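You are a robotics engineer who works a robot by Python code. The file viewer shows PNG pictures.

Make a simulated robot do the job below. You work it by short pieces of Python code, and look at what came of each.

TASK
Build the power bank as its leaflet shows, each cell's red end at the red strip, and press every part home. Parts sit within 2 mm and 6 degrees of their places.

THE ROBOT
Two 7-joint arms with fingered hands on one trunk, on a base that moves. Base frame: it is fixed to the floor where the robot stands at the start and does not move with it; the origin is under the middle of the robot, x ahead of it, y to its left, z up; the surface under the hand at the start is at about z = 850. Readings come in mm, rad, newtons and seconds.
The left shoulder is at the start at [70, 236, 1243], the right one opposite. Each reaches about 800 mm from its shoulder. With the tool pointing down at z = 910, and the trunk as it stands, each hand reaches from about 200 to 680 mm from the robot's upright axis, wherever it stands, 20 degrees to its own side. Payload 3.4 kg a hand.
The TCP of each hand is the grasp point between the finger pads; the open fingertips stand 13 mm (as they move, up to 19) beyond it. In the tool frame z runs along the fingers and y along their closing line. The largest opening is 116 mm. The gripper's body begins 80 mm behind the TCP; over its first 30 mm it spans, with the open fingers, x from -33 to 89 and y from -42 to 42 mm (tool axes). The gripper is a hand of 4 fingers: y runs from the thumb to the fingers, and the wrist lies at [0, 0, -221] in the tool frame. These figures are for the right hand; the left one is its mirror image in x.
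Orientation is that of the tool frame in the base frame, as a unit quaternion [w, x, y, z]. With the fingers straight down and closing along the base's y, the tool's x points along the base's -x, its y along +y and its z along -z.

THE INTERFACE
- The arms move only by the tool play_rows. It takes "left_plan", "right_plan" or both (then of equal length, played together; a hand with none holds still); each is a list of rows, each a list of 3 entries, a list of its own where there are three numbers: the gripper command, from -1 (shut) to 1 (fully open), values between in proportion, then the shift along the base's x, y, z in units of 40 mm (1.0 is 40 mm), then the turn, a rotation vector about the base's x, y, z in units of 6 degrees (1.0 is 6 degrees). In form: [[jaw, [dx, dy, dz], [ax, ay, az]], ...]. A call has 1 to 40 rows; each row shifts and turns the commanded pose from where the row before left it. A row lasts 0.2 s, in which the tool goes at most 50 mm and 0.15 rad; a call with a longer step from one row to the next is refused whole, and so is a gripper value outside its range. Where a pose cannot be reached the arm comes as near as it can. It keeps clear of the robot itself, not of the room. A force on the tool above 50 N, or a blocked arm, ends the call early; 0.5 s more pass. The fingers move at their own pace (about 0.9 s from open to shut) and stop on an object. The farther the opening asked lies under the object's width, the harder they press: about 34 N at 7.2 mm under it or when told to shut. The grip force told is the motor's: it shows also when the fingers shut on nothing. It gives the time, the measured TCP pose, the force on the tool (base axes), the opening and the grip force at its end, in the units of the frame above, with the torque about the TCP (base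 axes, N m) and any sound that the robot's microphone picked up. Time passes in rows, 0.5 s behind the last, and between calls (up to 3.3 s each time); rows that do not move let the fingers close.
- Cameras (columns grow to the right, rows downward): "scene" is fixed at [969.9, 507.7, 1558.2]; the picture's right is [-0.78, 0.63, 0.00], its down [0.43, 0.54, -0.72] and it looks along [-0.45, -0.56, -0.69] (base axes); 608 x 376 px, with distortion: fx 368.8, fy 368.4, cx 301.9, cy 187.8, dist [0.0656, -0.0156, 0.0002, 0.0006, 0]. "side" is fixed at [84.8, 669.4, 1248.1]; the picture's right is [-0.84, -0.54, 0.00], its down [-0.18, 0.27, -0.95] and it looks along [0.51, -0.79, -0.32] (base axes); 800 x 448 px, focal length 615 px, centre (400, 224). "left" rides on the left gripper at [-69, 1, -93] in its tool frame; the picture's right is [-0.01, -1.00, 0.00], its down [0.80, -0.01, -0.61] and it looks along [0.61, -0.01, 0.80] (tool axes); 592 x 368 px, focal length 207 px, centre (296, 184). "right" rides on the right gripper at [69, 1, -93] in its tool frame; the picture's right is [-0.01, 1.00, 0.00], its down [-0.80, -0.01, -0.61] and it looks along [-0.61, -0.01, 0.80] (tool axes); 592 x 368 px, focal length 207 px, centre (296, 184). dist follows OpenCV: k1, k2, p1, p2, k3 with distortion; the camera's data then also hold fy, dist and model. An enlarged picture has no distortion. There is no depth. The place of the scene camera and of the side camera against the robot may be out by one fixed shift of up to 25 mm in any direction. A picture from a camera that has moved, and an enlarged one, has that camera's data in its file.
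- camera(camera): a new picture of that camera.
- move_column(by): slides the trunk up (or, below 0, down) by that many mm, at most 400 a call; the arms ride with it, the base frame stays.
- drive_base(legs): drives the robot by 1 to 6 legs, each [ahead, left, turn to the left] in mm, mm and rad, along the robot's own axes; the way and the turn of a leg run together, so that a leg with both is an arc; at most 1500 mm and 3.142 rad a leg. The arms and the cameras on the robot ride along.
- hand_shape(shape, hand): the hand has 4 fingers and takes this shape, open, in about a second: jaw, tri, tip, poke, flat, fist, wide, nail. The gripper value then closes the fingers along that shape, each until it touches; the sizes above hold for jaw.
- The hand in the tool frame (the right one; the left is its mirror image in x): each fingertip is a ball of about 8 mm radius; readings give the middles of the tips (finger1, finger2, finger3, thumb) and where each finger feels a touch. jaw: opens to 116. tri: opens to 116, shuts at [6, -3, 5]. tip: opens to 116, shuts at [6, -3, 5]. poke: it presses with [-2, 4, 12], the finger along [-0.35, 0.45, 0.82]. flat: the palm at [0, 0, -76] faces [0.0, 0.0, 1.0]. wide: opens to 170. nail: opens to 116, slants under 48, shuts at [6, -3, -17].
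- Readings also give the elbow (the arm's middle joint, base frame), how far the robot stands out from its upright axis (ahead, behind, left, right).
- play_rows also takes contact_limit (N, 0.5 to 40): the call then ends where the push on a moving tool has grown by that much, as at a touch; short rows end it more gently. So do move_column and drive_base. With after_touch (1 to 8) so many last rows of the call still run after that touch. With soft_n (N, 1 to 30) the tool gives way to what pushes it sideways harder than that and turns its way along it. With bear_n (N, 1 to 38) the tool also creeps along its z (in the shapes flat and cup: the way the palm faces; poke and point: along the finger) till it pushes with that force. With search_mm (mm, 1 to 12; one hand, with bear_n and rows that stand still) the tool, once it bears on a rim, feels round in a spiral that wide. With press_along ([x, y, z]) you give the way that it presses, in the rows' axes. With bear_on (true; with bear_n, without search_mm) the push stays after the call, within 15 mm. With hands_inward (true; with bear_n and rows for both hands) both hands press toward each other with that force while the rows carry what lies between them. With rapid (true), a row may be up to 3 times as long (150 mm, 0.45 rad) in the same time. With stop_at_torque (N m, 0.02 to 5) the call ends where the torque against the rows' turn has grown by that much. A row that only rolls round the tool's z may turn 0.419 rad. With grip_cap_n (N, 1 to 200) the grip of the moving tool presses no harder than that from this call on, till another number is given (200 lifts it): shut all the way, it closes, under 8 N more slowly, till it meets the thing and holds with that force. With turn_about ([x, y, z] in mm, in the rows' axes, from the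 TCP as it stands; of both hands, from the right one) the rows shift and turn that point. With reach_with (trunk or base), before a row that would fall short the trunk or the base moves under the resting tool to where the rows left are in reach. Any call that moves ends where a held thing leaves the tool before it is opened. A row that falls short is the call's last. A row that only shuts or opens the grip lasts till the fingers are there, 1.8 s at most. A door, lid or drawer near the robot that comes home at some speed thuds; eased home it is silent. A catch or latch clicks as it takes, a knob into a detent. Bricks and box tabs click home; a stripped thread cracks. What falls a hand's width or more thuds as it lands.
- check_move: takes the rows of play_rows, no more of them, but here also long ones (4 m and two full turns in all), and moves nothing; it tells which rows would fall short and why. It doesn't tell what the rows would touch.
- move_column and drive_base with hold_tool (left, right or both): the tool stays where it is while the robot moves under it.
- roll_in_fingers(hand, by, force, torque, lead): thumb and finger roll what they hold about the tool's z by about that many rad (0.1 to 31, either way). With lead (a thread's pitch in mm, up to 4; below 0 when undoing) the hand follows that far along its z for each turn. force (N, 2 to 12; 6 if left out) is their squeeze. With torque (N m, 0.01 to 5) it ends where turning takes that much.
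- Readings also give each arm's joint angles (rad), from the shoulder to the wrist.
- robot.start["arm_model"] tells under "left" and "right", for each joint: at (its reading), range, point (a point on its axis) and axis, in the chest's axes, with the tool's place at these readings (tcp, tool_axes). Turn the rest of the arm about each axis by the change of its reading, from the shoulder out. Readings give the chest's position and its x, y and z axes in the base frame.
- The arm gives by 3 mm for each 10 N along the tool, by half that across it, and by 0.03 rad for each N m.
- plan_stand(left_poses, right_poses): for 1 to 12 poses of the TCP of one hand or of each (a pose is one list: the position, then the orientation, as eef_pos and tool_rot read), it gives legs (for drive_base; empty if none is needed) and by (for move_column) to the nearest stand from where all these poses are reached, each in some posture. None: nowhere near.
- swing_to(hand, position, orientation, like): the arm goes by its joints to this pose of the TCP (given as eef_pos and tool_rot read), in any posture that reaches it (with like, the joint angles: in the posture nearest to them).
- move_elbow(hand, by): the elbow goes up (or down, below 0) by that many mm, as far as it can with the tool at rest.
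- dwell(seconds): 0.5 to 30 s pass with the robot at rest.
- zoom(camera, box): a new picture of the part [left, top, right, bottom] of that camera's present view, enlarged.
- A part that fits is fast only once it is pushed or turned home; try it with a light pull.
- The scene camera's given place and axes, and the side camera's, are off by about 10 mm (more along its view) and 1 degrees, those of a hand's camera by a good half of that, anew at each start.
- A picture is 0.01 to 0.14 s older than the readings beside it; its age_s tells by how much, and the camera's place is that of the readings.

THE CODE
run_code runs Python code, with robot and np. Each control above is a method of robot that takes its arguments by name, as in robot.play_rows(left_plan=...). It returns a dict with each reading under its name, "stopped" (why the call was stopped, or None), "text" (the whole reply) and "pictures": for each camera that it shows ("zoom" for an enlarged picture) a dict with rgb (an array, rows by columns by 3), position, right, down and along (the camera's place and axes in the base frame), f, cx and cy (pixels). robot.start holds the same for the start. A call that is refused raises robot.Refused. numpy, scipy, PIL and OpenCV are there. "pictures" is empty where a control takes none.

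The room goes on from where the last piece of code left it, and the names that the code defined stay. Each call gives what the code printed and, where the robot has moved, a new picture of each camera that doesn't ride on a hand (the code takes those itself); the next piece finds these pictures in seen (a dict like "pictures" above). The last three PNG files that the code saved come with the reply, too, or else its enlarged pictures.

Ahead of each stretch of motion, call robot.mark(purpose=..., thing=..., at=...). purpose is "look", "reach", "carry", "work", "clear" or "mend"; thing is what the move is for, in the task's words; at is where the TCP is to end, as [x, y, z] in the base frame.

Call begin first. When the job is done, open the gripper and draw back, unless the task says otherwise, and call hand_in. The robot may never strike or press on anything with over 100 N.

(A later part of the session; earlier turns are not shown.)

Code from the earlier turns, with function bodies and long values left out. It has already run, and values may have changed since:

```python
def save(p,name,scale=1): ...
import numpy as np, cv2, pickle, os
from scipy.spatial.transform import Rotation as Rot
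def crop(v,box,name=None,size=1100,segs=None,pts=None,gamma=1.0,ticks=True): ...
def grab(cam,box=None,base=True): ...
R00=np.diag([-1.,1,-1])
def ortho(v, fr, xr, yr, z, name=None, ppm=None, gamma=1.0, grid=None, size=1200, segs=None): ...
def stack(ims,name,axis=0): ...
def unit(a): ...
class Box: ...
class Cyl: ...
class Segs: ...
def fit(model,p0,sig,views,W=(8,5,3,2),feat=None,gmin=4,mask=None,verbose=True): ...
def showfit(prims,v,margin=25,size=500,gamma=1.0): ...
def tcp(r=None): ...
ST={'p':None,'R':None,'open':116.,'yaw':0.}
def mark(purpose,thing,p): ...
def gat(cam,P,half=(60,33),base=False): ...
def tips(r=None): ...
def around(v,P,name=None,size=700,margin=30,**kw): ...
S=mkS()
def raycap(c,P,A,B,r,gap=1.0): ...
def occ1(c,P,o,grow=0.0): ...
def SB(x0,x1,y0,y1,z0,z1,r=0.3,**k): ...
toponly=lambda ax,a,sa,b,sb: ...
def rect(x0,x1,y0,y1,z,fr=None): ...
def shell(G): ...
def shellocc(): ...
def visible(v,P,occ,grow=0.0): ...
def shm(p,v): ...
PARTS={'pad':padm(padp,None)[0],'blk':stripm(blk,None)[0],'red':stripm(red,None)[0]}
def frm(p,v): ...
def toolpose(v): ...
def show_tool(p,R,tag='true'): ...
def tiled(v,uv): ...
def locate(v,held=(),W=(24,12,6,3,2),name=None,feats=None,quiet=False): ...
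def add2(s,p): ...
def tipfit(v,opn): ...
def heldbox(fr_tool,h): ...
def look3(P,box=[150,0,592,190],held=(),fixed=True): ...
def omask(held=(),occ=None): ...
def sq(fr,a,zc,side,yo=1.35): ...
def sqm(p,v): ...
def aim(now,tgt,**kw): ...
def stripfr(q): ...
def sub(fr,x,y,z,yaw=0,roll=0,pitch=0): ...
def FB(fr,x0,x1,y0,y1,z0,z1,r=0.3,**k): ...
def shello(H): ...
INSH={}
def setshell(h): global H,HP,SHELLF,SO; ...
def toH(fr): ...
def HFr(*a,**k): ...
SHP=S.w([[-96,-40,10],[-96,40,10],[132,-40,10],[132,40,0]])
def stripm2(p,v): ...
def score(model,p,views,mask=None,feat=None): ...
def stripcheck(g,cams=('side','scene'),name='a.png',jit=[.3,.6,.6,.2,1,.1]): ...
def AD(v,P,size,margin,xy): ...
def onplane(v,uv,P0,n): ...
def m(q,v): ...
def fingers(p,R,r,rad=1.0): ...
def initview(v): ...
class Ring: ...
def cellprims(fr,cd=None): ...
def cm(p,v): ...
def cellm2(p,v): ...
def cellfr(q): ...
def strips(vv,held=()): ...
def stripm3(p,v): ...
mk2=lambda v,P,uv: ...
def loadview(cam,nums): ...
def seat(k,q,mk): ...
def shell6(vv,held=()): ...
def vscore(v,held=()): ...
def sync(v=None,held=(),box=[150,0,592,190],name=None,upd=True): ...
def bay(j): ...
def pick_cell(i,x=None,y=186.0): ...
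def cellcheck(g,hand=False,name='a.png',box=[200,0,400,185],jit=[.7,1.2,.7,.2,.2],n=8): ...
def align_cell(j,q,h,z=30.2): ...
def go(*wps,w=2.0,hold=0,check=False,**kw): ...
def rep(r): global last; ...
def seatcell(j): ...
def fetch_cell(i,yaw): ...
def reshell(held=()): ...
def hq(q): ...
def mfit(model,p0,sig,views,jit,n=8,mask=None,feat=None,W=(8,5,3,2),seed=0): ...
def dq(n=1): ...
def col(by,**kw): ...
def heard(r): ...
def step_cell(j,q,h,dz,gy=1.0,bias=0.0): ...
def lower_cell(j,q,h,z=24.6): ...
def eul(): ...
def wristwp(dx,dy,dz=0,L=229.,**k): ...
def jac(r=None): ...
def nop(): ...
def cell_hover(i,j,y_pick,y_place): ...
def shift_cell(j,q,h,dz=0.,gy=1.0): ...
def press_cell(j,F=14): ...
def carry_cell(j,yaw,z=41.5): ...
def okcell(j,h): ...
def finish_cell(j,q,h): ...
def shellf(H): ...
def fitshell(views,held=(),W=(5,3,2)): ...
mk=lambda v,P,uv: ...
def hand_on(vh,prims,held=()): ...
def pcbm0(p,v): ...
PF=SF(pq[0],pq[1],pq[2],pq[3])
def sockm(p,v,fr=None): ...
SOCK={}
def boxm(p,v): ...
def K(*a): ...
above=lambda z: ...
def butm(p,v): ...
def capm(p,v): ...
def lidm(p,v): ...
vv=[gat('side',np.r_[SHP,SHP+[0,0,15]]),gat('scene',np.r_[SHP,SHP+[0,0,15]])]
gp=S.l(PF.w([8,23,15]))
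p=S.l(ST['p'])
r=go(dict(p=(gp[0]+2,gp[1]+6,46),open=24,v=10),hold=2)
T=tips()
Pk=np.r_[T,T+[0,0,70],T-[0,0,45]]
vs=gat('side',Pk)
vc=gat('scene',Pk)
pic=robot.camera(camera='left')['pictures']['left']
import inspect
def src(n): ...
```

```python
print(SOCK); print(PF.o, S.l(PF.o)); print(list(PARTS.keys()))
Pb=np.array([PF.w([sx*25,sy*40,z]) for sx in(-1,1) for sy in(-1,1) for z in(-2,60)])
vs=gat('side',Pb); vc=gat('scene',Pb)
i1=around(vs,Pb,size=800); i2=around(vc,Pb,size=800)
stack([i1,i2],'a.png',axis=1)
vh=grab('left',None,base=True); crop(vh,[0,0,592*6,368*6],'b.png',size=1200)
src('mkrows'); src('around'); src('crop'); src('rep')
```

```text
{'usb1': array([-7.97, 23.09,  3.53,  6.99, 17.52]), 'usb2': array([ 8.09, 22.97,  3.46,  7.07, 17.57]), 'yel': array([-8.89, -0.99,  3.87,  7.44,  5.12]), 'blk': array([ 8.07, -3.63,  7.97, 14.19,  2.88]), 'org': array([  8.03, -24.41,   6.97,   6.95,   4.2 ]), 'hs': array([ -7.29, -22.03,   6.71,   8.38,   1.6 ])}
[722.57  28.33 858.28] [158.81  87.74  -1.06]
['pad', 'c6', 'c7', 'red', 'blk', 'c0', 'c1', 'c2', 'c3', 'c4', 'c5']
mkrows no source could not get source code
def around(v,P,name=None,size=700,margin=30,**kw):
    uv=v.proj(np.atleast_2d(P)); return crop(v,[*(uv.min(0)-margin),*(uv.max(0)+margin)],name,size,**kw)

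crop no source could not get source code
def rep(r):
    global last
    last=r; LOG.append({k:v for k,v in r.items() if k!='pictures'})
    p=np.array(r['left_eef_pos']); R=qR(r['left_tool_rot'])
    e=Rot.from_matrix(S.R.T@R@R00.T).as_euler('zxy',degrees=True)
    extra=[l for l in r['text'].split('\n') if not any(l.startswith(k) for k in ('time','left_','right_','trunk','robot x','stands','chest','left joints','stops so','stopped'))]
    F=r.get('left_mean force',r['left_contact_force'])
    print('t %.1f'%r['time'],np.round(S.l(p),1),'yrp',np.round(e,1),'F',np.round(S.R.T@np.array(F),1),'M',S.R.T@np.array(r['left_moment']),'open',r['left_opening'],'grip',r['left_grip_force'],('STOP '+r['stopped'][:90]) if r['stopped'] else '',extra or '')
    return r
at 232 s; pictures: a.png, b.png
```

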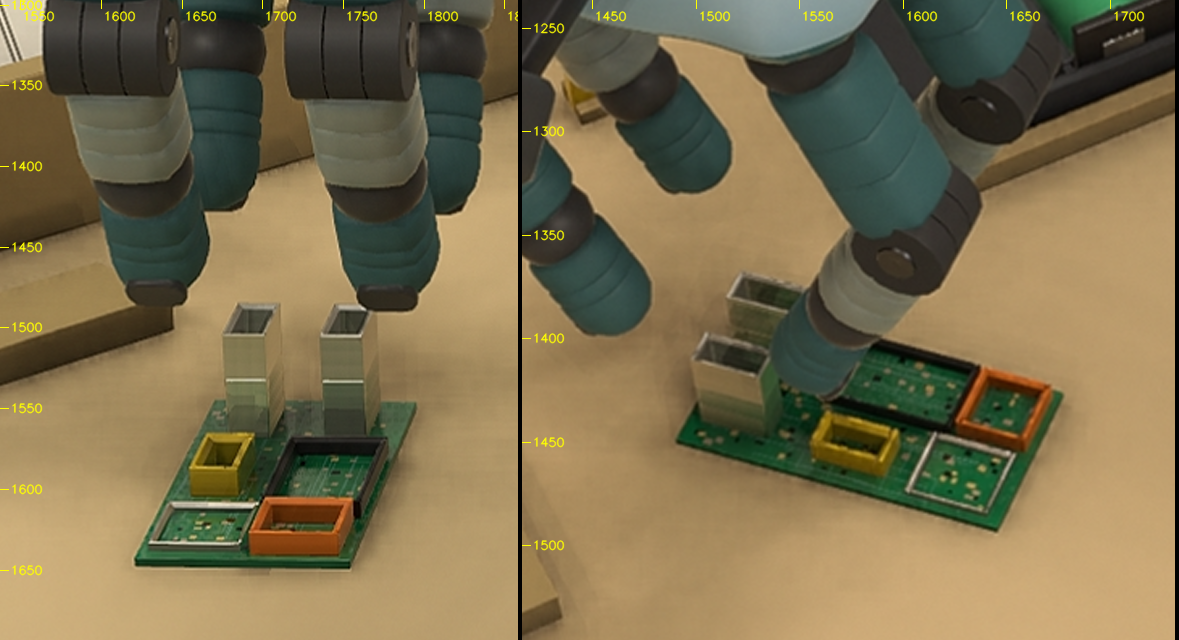

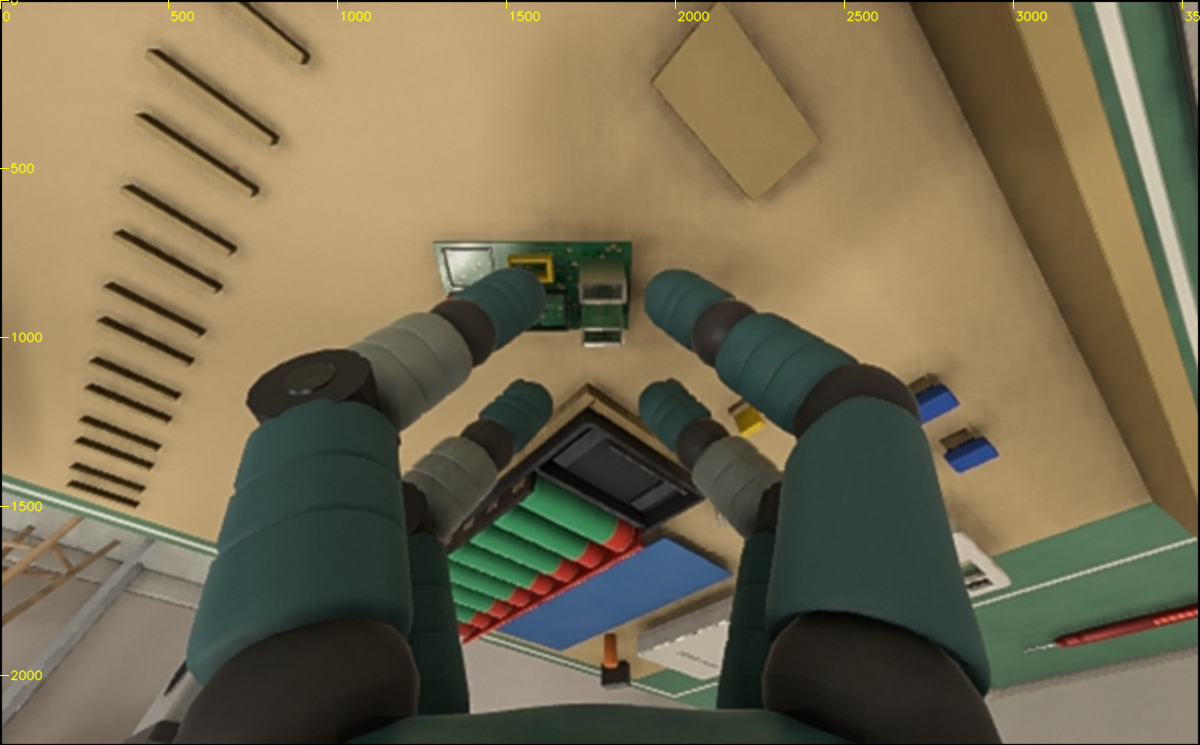

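```python
def pcbfull(fr):
    out=[FB(fr,-16.93,16.93,-32.9,32.9,-1.6,0,0.2,step=2)]
    for k in ('usb1','usb2','yel','blk','org'): out+=sockm(SOCK[k],None,fr)
    return out
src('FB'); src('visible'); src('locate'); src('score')
vh=gat('left',np.array([PF.w([sx*22,sy*38,z]) for sx in(-1,1) for sy in(-1,1) for z in(-2,20)]))
p,R=hand_on(vh,pcbfull(PF))
print('hand in S',S.l(p),'in PF',PF.l(p), np.degrees(Rot.from_matrix(S.R.T@R@R00.T).as_euler('zxy')))
im=showfit(pcbfull(PF),vh,size=1000); stack([im],'a.png')
v=sync(upd=False)
```

```text
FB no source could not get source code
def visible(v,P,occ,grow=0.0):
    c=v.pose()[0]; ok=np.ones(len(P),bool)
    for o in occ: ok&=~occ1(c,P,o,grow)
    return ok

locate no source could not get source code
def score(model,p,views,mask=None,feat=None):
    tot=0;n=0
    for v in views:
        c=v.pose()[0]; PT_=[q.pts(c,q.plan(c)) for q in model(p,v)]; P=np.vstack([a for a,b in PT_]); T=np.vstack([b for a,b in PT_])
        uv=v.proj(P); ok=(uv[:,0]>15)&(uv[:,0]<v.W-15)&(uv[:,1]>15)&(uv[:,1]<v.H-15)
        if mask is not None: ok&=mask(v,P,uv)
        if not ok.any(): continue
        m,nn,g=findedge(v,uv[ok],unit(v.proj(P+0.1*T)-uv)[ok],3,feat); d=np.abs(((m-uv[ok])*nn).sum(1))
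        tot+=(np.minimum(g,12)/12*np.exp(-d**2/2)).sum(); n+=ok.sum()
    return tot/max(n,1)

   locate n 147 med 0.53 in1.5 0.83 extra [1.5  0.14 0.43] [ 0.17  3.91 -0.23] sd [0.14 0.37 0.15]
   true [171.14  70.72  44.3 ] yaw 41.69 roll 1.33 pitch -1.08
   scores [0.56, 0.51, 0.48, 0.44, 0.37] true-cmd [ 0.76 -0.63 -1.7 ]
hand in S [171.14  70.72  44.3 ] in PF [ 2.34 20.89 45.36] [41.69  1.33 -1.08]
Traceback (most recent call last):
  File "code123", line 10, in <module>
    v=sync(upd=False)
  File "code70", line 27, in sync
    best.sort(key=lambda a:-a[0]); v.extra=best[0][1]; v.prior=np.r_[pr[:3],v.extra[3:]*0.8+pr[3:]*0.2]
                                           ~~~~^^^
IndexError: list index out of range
at 232 s; pictures: a.png
```

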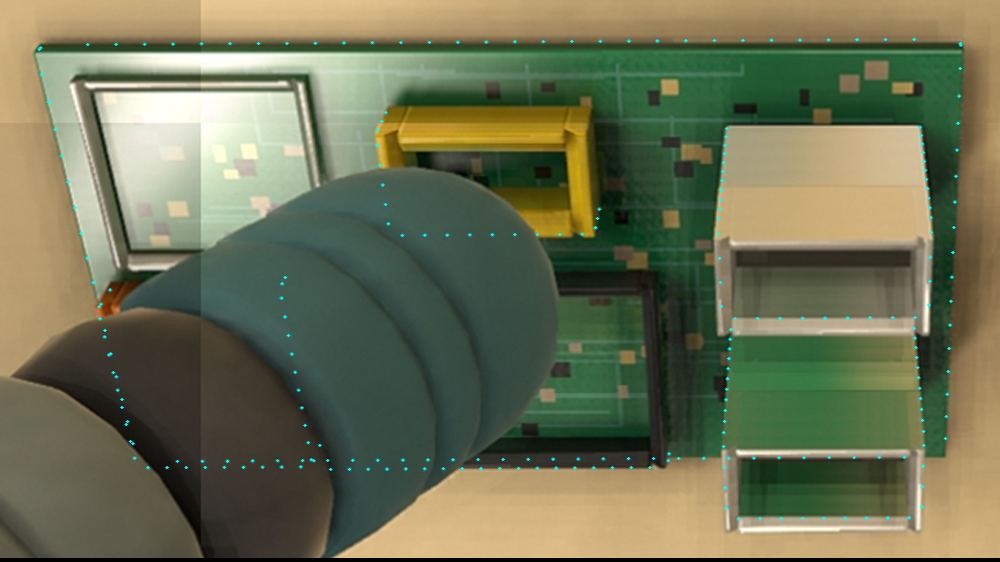

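```python
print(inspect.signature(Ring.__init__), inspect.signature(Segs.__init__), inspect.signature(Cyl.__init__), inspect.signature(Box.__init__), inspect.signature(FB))
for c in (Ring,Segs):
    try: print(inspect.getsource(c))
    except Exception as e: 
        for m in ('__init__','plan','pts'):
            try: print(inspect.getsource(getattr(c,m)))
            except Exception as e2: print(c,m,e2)
class Sil:
    """silhouette arc of a ball; keep(dirs)->bool selects the arc"""
    def __init__(s,c,r,keep=None): s.c=np.array(c,float); s.r=r; s.keep=keep
    def basis(s,cam):
        d=unit(s.c-cam); a=unit(np.cross(d,[0,0,1.])); b=np.cross(d,a); return a,b
    def plan(s,cam):
        a,b=s.basis(cam); t=np.linspace(0,2*np.pi,48,endpoint=False); D=np.outer(np.cos(t),a)+np.outer(np.sin(t),b)
        return t[s.keep(D)] if s.keep else t
    def pts(s,cam,t):
        a,b=s.basis(cam); D=np.outer(np.cos(t),a)+np.outer(np.sin(t),b); T=np.outer(-np.sin(t),a)+np.outer(np.cos(t),b)
        return s.c+s.r*D,T
pm,Rm=tcp()
def tipprims(p,R,rd,r=8.0): return [Sil(p+R@np.array(t),r) for t in rd['left_fingertips']]
pr=tipprims(pm,Rm,last)
stack([showfit(pr,vs,size=700),showfit(pr,vc,size=700)],'a.png',axis=1)
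```

```text
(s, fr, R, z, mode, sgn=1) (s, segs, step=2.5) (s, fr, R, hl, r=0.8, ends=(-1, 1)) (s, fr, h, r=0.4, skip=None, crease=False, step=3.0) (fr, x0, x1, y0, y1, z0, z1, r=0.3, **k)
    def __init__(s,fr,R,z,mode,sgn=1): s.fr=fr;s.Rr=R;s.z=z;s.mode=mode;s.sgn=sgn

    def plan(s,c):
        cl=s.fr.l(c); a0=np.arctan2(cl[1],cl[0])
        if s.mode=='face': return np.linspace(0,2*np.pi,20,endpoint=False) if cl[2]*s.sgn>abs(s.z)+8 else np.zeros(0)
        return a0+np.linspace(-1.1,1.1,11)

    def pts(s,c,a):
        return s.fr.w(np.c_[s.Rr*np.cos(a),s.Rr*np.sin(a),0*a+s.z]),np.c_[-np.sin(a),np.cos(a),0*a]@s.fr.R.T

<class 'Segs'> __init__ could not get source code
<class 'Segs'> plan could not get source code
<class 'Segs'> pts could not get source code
at 232 s; pictures: a.png
```

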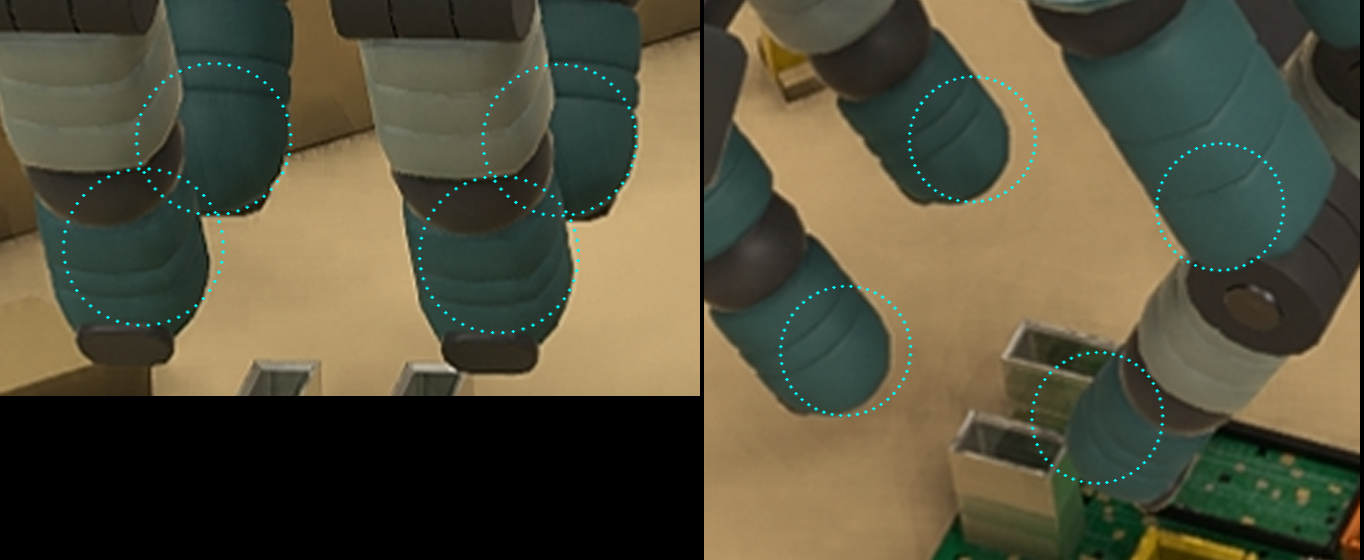

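```python
g=S.l(PF.w([18.4,23.03,0])); g[2]=18.2
cmd=g-np.array([1.0,-0.6,-2.0]); print(g,cmd)
mark('reach','circuit board',g)
go(dict(p=[cmd[0],cmd[1],32],v=60),dict(p=cmd,v=30),contact_limit=5)
vs=gat('side',Pb); vc=gat('scene',Pb); pm,Rm=tcp()
pr=tipprims(pm,Rm,last)+pcbfull(PF)[:3]
stack([showfit(pr,vs,size=700),showfit(pr,vc,size=700)],'a.png',axis=1)
vh=gat('left',np.array([PF.w([sx*22,sy*38,z]) for sx in(-1,1) for sy in(-1,1) for z in(-2,20)]))
p,R=hand_on(vh,pcbfull(PF)); print('in PF',PF.l(p))
stack([showfit(pcbfull(PF),vh,size=1000)],'b.png')
```

```text
[160.7   58.32  18.2 ] [159.7   58.92  20.2 ]
t 233.4 [158.5  59.5  19.2] yrp [42.   0.6  0.3] F [-0.  -0.3  0.2] M [ 0.01  0.   -0.02] open 23.0 grip 0.0  
   rows 3 err [-1.17  0.57 -1.04] [ 0.62  0.3  -0.31]
   locate n 170 med 0.44 in1.5 0.84 extra [-0.05  0.11  0.04] [-1.04  0.58  0.03] sd [0.19 0.11 0.1 ]
   true [159.22  59.68  19.15] yaw 41.92 roll 0.59 pitch 0.22
   scores [0.7, 0.64, 0.63, 0.63, 0.29] true-cmd [-0.48  0.76 -1.05]
in PF [18.58 21.03 20.21]
at 233 s; pictures: scene, side, a.png, b.png
```

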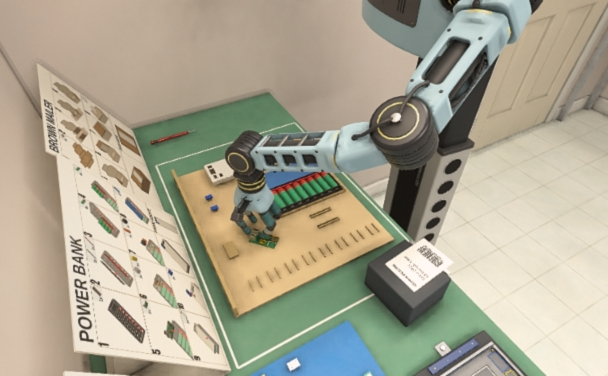

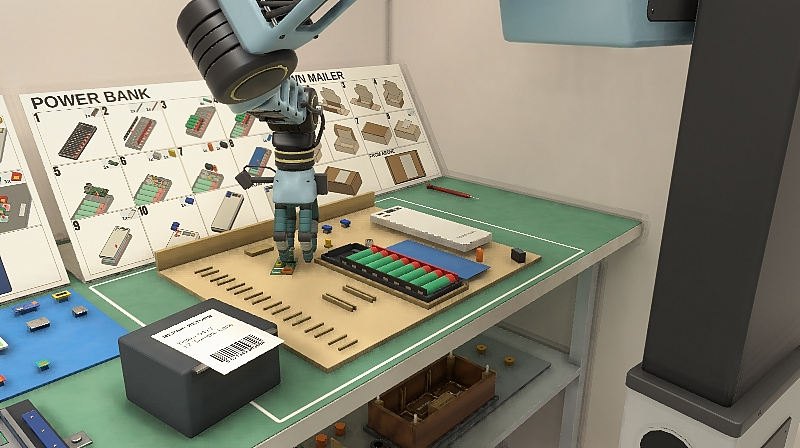

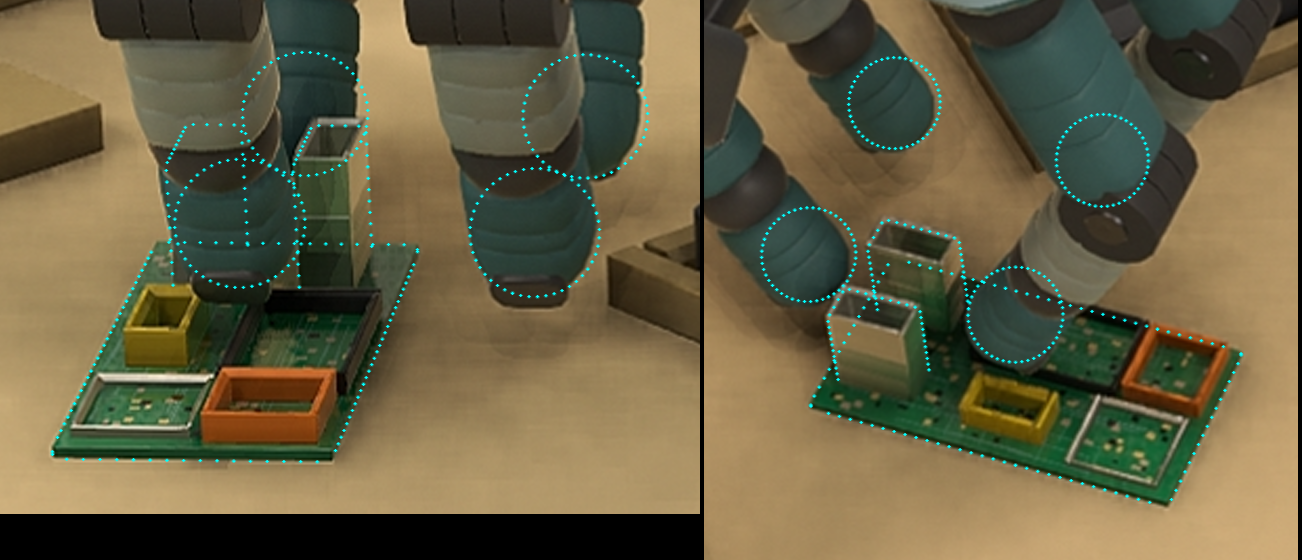

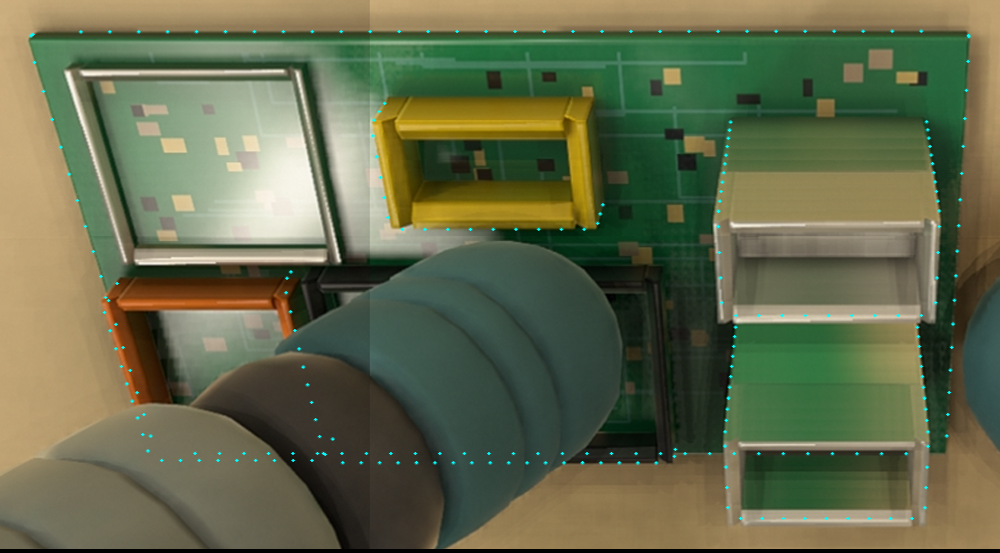

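```python
d=S.R.T@(PF.R@np.array([0,2.0,-1.0]))
go(dict(d=d,n=1),dict(d=[0,0,0],open=0,n=3),hold=2,grip_cap_n=12)
print(last['text'])
vs=gat('side',Pb); vc=gat('scene',Pb); pm,Rm=tcp()
pr=tipprims(pm,Rm,last)+pcbfull(PF)[:3]
stack([showfit(pr,vs,size=700),showfit(pr,vc,size=700)],'a.png',axis=1)
vh=gat('left',np.array([PF.w([sx*22,sy*38,z]) for sx in(-1,1) for sy in(-1,1) for z in(-2,20)]))
p,R=hand_on(vh,pcbfull(PF)); print('in PF',PF.l(p))
stack([showfit(pcbfull(PF),vh,size=1000)],'b.png')
```

```text
t 235.8 [162.3  57.2  17.7] yrp [42.   0.5  0.2] F [ 0.3  0.1 -0.1] M [-0.01 -0.02  0.01] open 10.5 grip 12.0  
   rows 8 err [ 1.21 -0.28 -1.54] [ 0.52  0.25 -0.31]
time: 235.8
left_eef_pos: [721.0, -2.4, 877.0]
left_tool_rot: [0.0, -0.281, 0.96, 0.005]
left_contact_force: [0.0, -0.7, -0.5]
left_mean force: [0.27, 0.1, -0.06]
left_moment: [-0.01, -0.02, 0.01]
left_opening: 10.5
left_grip_force: 12.0
left_shape: tip
left_fingertips: [[-18.4, 10.5, 2.8], [19.3, 5.8, 2.4], [19.3, -6.1, 1.6], [-17.6, -11.6, 3.4]]
left_touch: [[-18.7, 6.4, 3.1], -, -, [-18.3, -8.0, 3.2]]
left_joint angles: [0.892, 0.429, -1.374, 1.197, -2.121, 1.269, 0.073]
left_elbow: [561.4, 233.6, 1207.4]
right_eef_pos: [515.0, -271.8, 1311.2]
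right_tool_rot: [-0.001, 0.14, 0.99, 0.0]
right_contact_force: [0.6, 0.1, 0.5]
right_mean force: [0.15, -0.13, -0.26]
right_moment: [0.02, -0.02, 0.03]
right_opening: 115.7
right_grip_force: 0.1
right_shape: jaw
right_fingertips: [[19.1, 66.6, 5.1], [-18.8, 66.3, 4.9], [-19.2, -65.7, 5.2], [18.8, -66.4, 5.3]]
right_joint angles: [-0.218, 2.56, 0.6, 2.056, -0.625, 1.295, 2.346]
right_elbow: [239.5, -396.4, 1593.4]
left joints allow a turn about the tool's z of: [3.142, -3.316]
trunk travel left (down, up): [-873.0, 67.0]
robot x, y, heading: [202.4, 1.1, -0.278]
stands out: [566.0, 263.0, 396.0, 447.0]
chest position: [207.6, -1.6, 1366.7]
chest axes: [[0.9608, -0.2773, -0.0025], [0.2773, 0.9608, 0.0002], [0.0024, -0.0009, 1.0]]
stops so far: 1
   locate n 131 med 0.81 in1.5 0.69 extra [ 1.37  0.15 -0.2 ] [-2.28  2.76  1.6 ] sd [0.12 0.38 0.15]
   true [159.55  58.45  16.61] yaw 42.15 roll 1.54 pitch -0.84
   scores [0.53, 0.48, 0.32, 0.28, 0.26] true-cmd [-1.5   1.01 -2.59]
in PF [19.17 22.16 17.67]
at 236 s; pictures: scene, side, a.png, b.png
```

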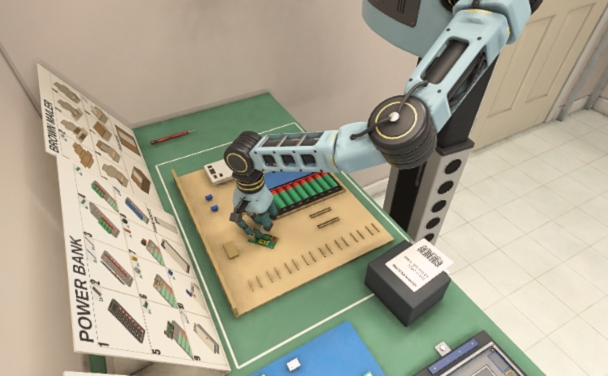

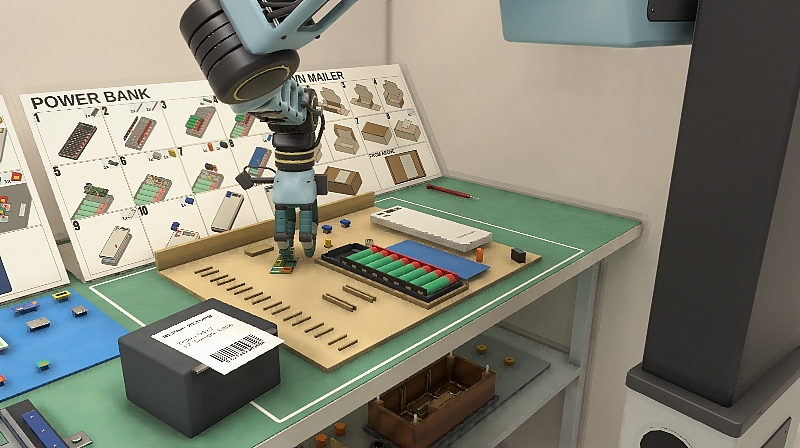

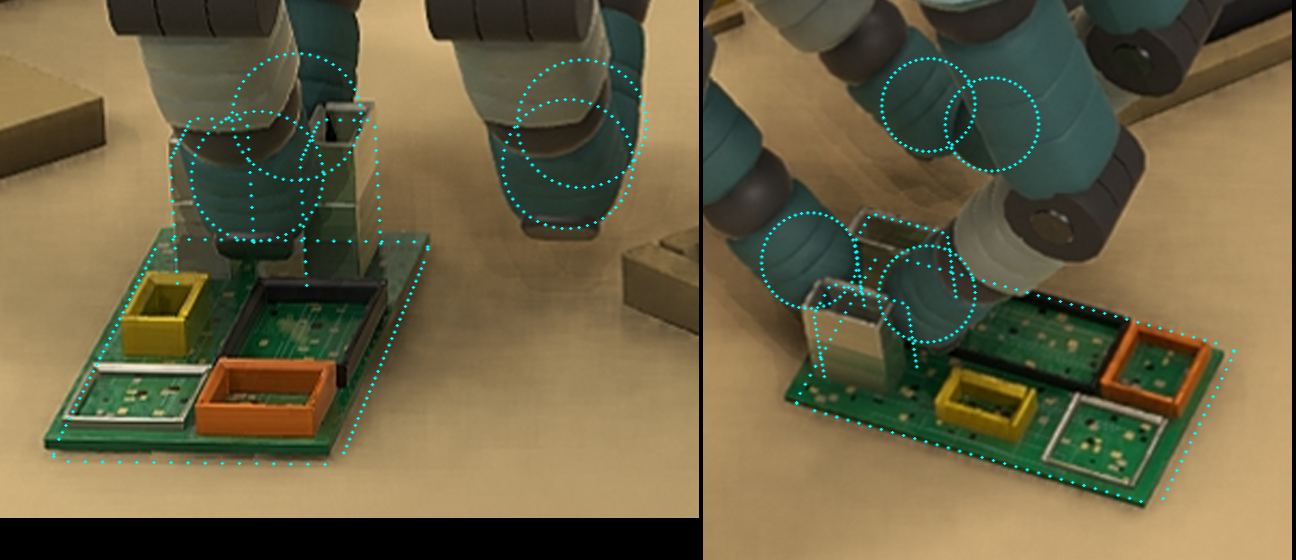

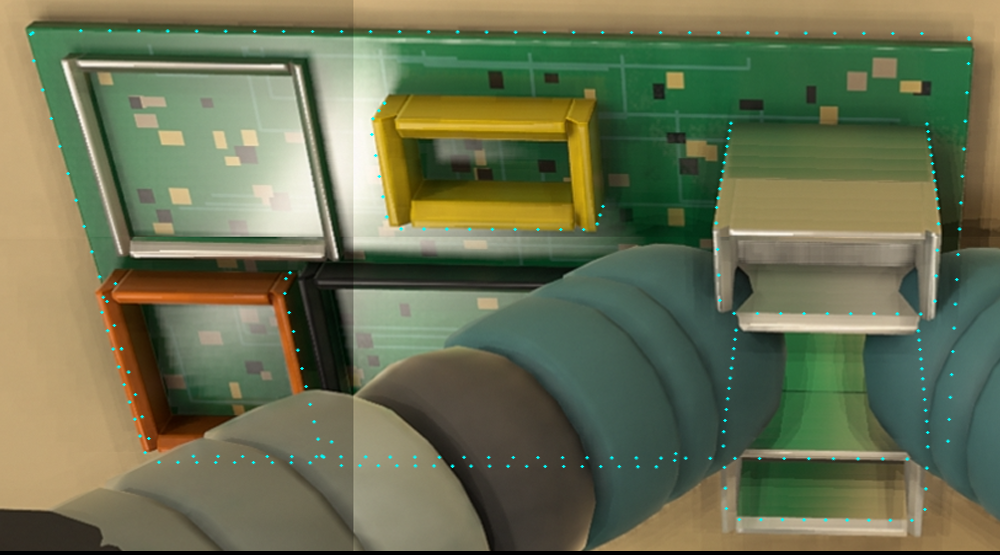

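```python
def pcbm(p,v):
    return pcbfull(HFr(*p[:6]))
for k in('usb1','usb2'): SOCK[k][4]=18.0
h=S.l(H.w([129.0,22.5,38.5]))
wps=[dict(d=[0,0,8],v=40),dict(d=[-4,-4,26],yaw=55,v=100),dict(p=[h[0],h[1],52],yaw=172,v=120),dict(p=h,yaw=180,v=50)]
go(*wps,w=3.0,check=True)
mark('carry','circuit board',h)
go(*wps,w=3.0,hold=1); print(last['left_fingertips'],last.get('left_touch'))
Pb=np.array([H.w([109+sx*25,sy*42,z]) for sx in(-1,1) for sy in(-1,1) for z in(-2,45)])
vs=gat('side',Pb); vc=gat('scene',Pb)
pr=pcbm([109.25,0,19.5,0,0,0],None)
stack([showfit(pr,vs,size=800,margin=60),showfit(pr,vc,size=800,margin=60)],'a.png',axis=1)
```

```text
20 every row is in reach
left fingertips at the last pose, as now bent (base frame): [[662.0, -39.0, 894.0], [700.0, -42.0, 895.0], [702.0, -30.0, 895.0], [667.0, -19.0, 894.0]]
t 240.2 [131.2  22.   37.4] yrp [179.4  -0.6   0.2] F [-0.5  1.  -0.7] M [ 0.01 -0.01  0.02] open 10.5 grip 12.1  
   rows 21 err [ 2.19  0.06 -1.14] [-0.59  0.18 -0.62]
[[-18.4, 10.5, 2.8], [19.3, 5.8, 2.4], [19.3, -6.1, 1.6], [-17.6, -11.6, 3.4]] [[-18.4, 6.3, 3.5], None, None, [-18.0, -8.5, 2.6]]
at 240 s; pictures: scene, side, a.png
```

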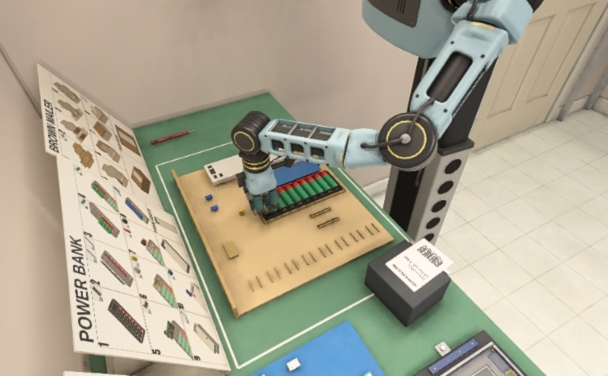

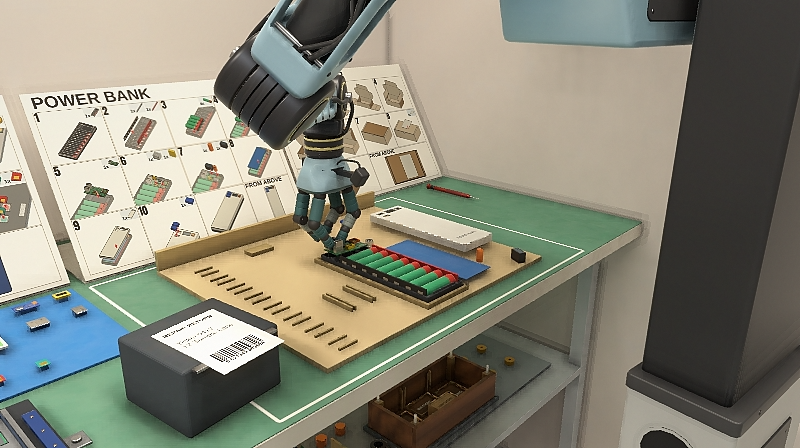

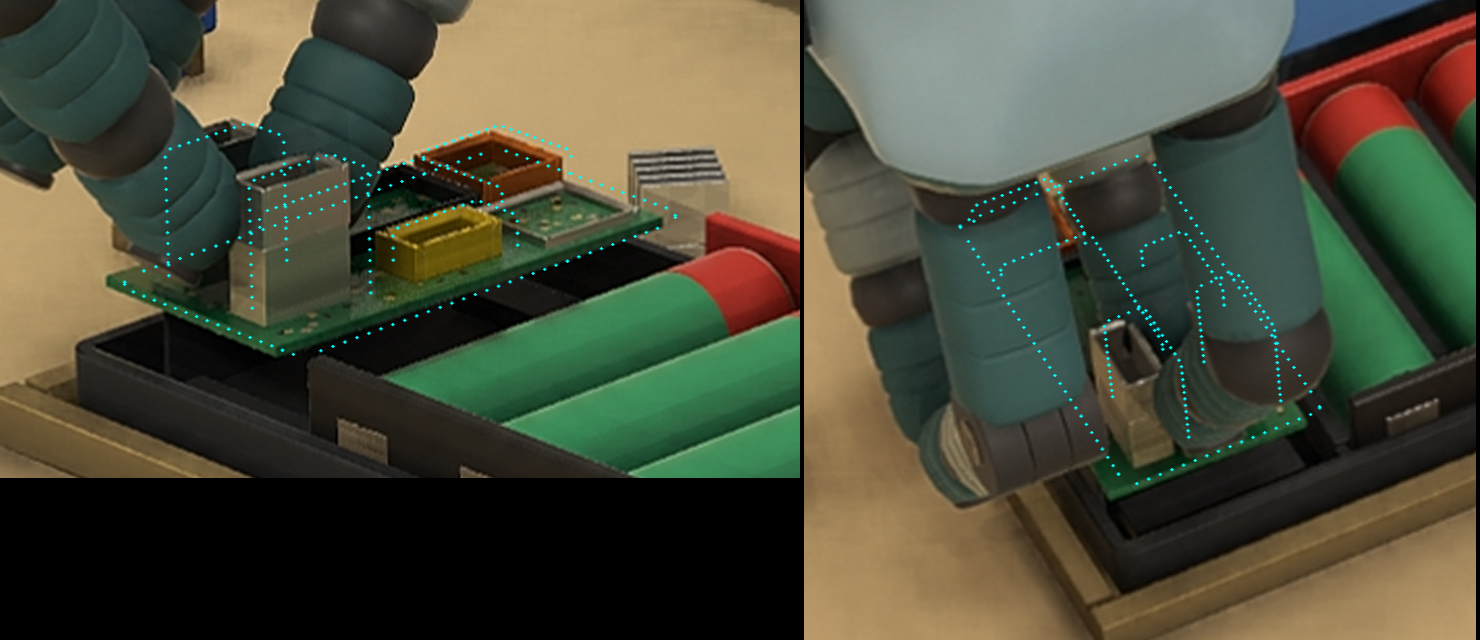

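```python
def pcbheld(p): return [Box(HFr(p[0],p[1],p[2]-0.8,*p[3:6]),[16.9,32.9,0.8],0.2)]
q0=[111,1.5,18.5,0,0,0]
vh=grab('left',[120,0,480,200],base=False); vh.read=last
try:
    sync(vh,held=pcbheld(q0),upd=False,name='c.png')
except Exception as e: print('sync fail',e)
def selfmask(model,q,held=()):
    m=omask(held)
    def f(v,P,uv): return m(v,P,uv)&visible(v,P,[b for b in model(q,v)],-0.3)
    return f
q=mfit(pcbm,q0,[3,3,3,2,3,3],[vs,vc,vh],[1,1,1,.5,.5,.5],n=8,mask=selfmask(pcbm,q0))
q=mfit(pcbm,q,[3,3,3,2,3,3],[vs,vc,vh],[.4,.4,.4,.3,.3,.3],n=5,mask=selfmask(pcbm,q),W=(4,3,2))
pr=pcbm(q,None)
stack([showfit(pr,vs,size=800,margin=60),showfit(pr,vc,size=800,margin=60)],'a.png',axis=1); stack([showfit(pr,vh,size=1200,margin=160)],'b.png')
```

```text
locate n 167 med 0.70 in1.5 0.81 extra [-0.02  0.28  0.56] [ 0.16 -0.47 -0.44] sd [0.19 0.11 0.12]
   true [130.22  22.14  37.72] yaw 179.15 roll -0.02 pitch 0.18
   scores [0.63, 0.47, 0.44, 0.42, 0.34, 0.34, 0.27] true-cmd [ 1.25  0.16 -0.78] [-0.02  0.18 -0.85]
score 0.69 (2 of 8) fit [111.29, 0.63, 18.85, -1.96, -0.01, -0.09] [('side', 137, 0.47), ('scene', 34, 0.65), ('left', 129, 0.47)]
score 0.70 (2 of 5) fit [111.27, 0.68, 18.92, -1.95, -0.03, -0.21] [('side', 152, 0.5), ('scene', 36, 0.62), ('left', 139, 0.45)]
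at 240 s; pictures: c.png, a.png, b.png
```

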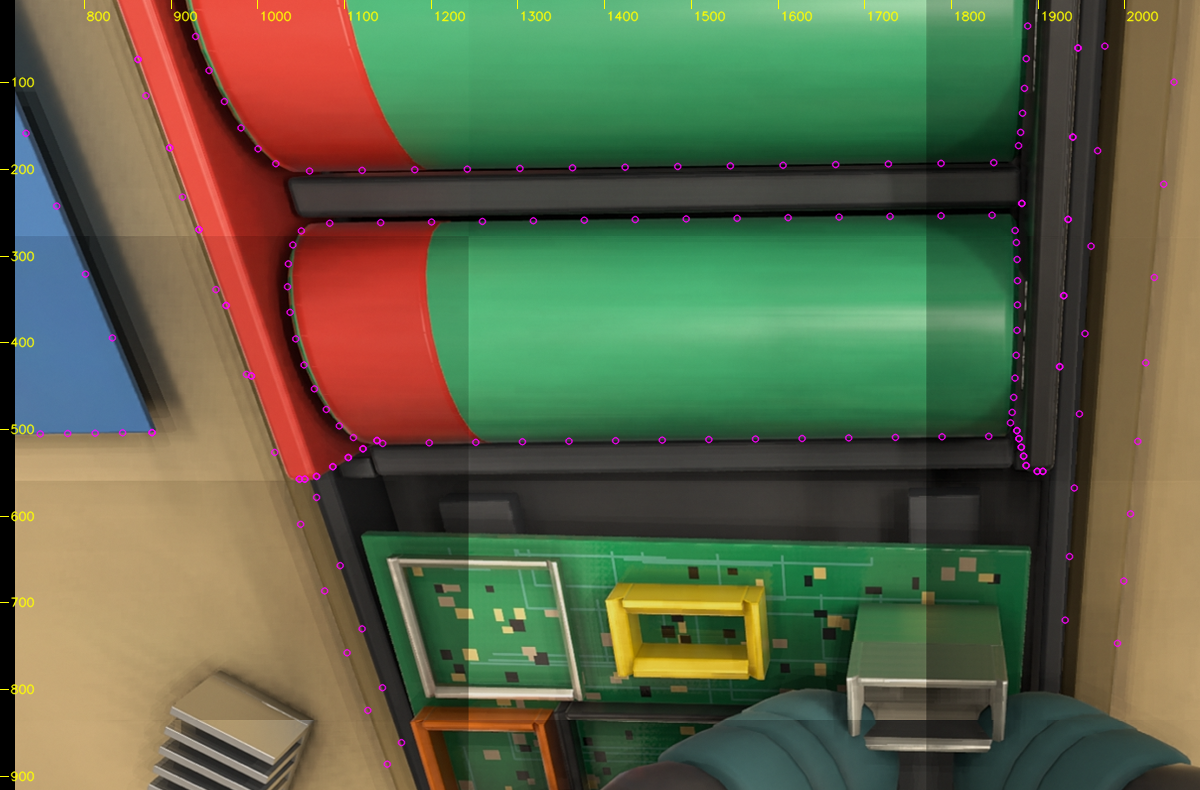

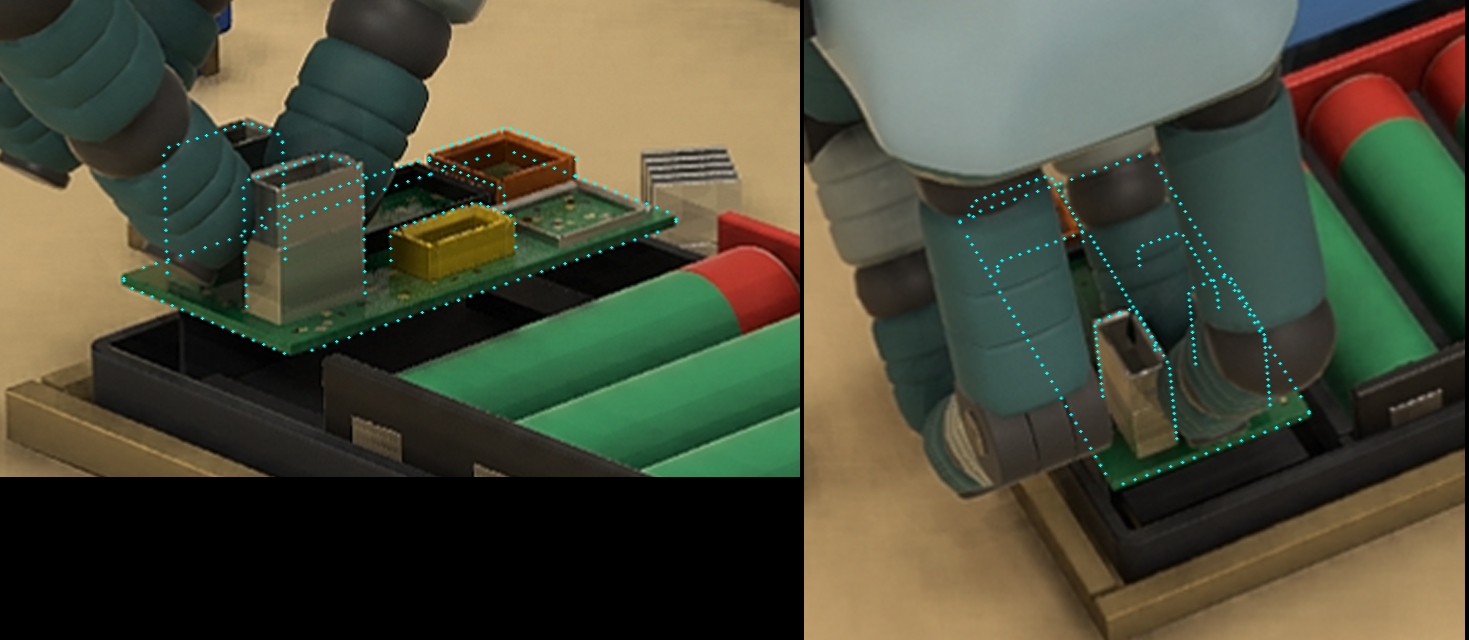

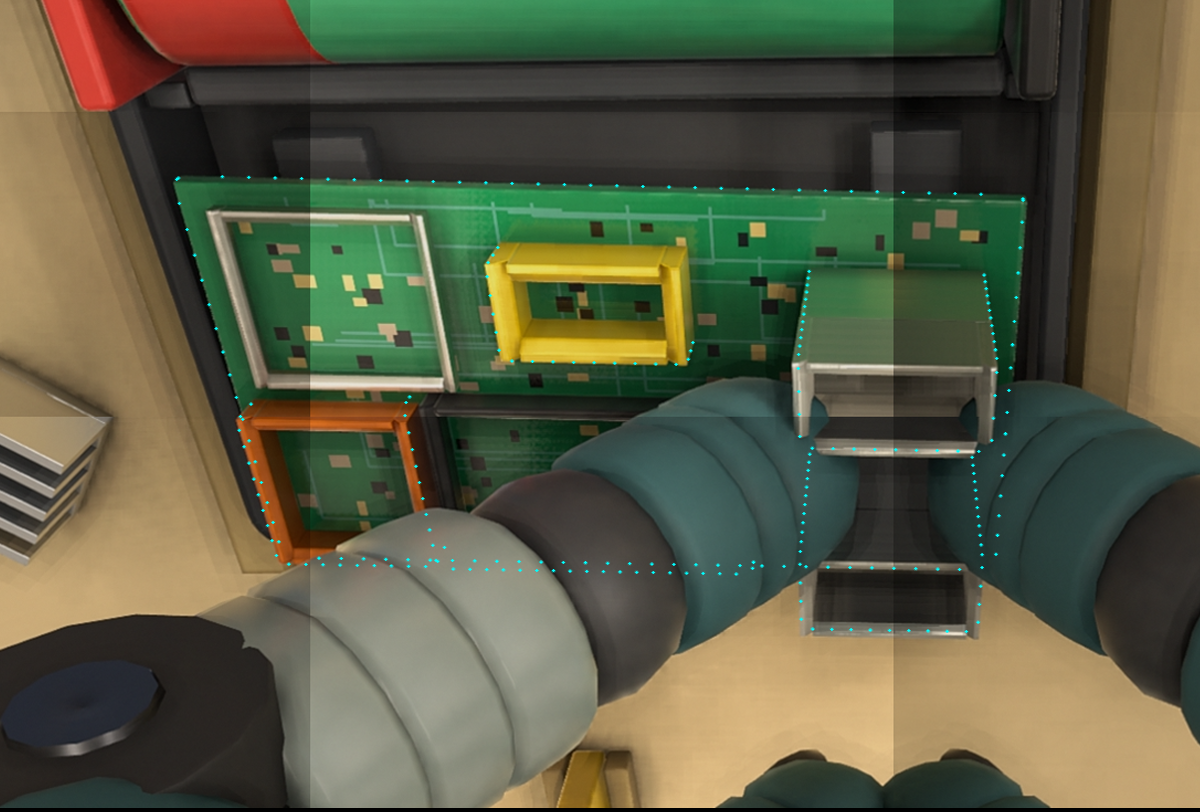

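```python
now=HFr(*q)
a1=aim(now,HFr(108.7,0,17.8,0.2,0,0),n=2); a2=aim(now,HFr(108.9,0,7.8,0.2,0,0),v=22)
for a in(a1,a2): a['roll']=0;a['pitch']=0
mark('carry','circuit board',a2['p'])
go(a1,a2,contact_limit=3)
def measpcb(q0):
    global vs,vc,vh
    vs=gat('side',Pb); vc=gat('scene',Pb)
    vh=grab('left',[120,0,480,200],base=False); vh.read=last
    vv=[vs,vc]
    try:
        sync(vh,held=pcbheld(q0),upd=False); vv.append(vh)
    except Exception as e: print('sync fail',e)
    q=mfit(pcbm,q0,[3,3,3,2,3,3],vv,[1,1,1,.5,.5,.5],n=8,mask=selfmask(pcbm,q0))
    q=mfit(pcbm,q,[3,3,3,2,3,3],vv,[.4,.4,.4,.3,.3,.3],n=5,mask=selfmask(pcbm,q),W=(4,3,2))
    pr=pcbm(q,None)
    stack([showfit(pr,vs,size=800,margin=60),showfit(pr,vc,size=800,margin=60)],'a.png',axis=1); stack([showfit(pr,vh,size=1000,margin=160)],'b.png')
    return q
q=measpcb([108.9,0,7.8,0,0,0])
```

```text
t 241.7 [127.6  21.3  25.1] yrp [-178.4   -0.5    0.3] F [ 0.9  0.9 -0.7] M [ 0.   -0.02 -0.01] open 10.5 grip 11.7  
   rows 5 err [ 1.8  -0.69 -2.27] [-0.49  0.3  -0.59]
   locate n 169 med 0.67 in1.5 0.80 extra [0.18 0.29 0.14] [ 0.54  0.03 -1.02] sd [0.16 0.14 0.08]
   true [127.33  21.5   25.54] yaw -178.26 roll -0.26 pitch 0.46
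   scores [0.63, 0.62, 0.4, 0.36, 0.35, 0.29, 0.28] true-cmd [ 1.49 -0.44 -1.79] [-0.26  0.46 -0.41]
score 0.64 (1 of 8) fit [109.02, -0.55, 7.43, 0.88, 1.22, 0.09] [('side', 95, 0.63), ('scene', 30, 0.56), ('left', 138, 0.28)]
score 0.69 (2 of 5) fit [109.02, -0.56, 7.43, 0.89, 1.23, 0.12] [('side', 96, 0.51), ('scene', 30, 0.53), ('left', 141, 0.29)]
at 242 s; pictures: scene, side, a.png, b.png
```

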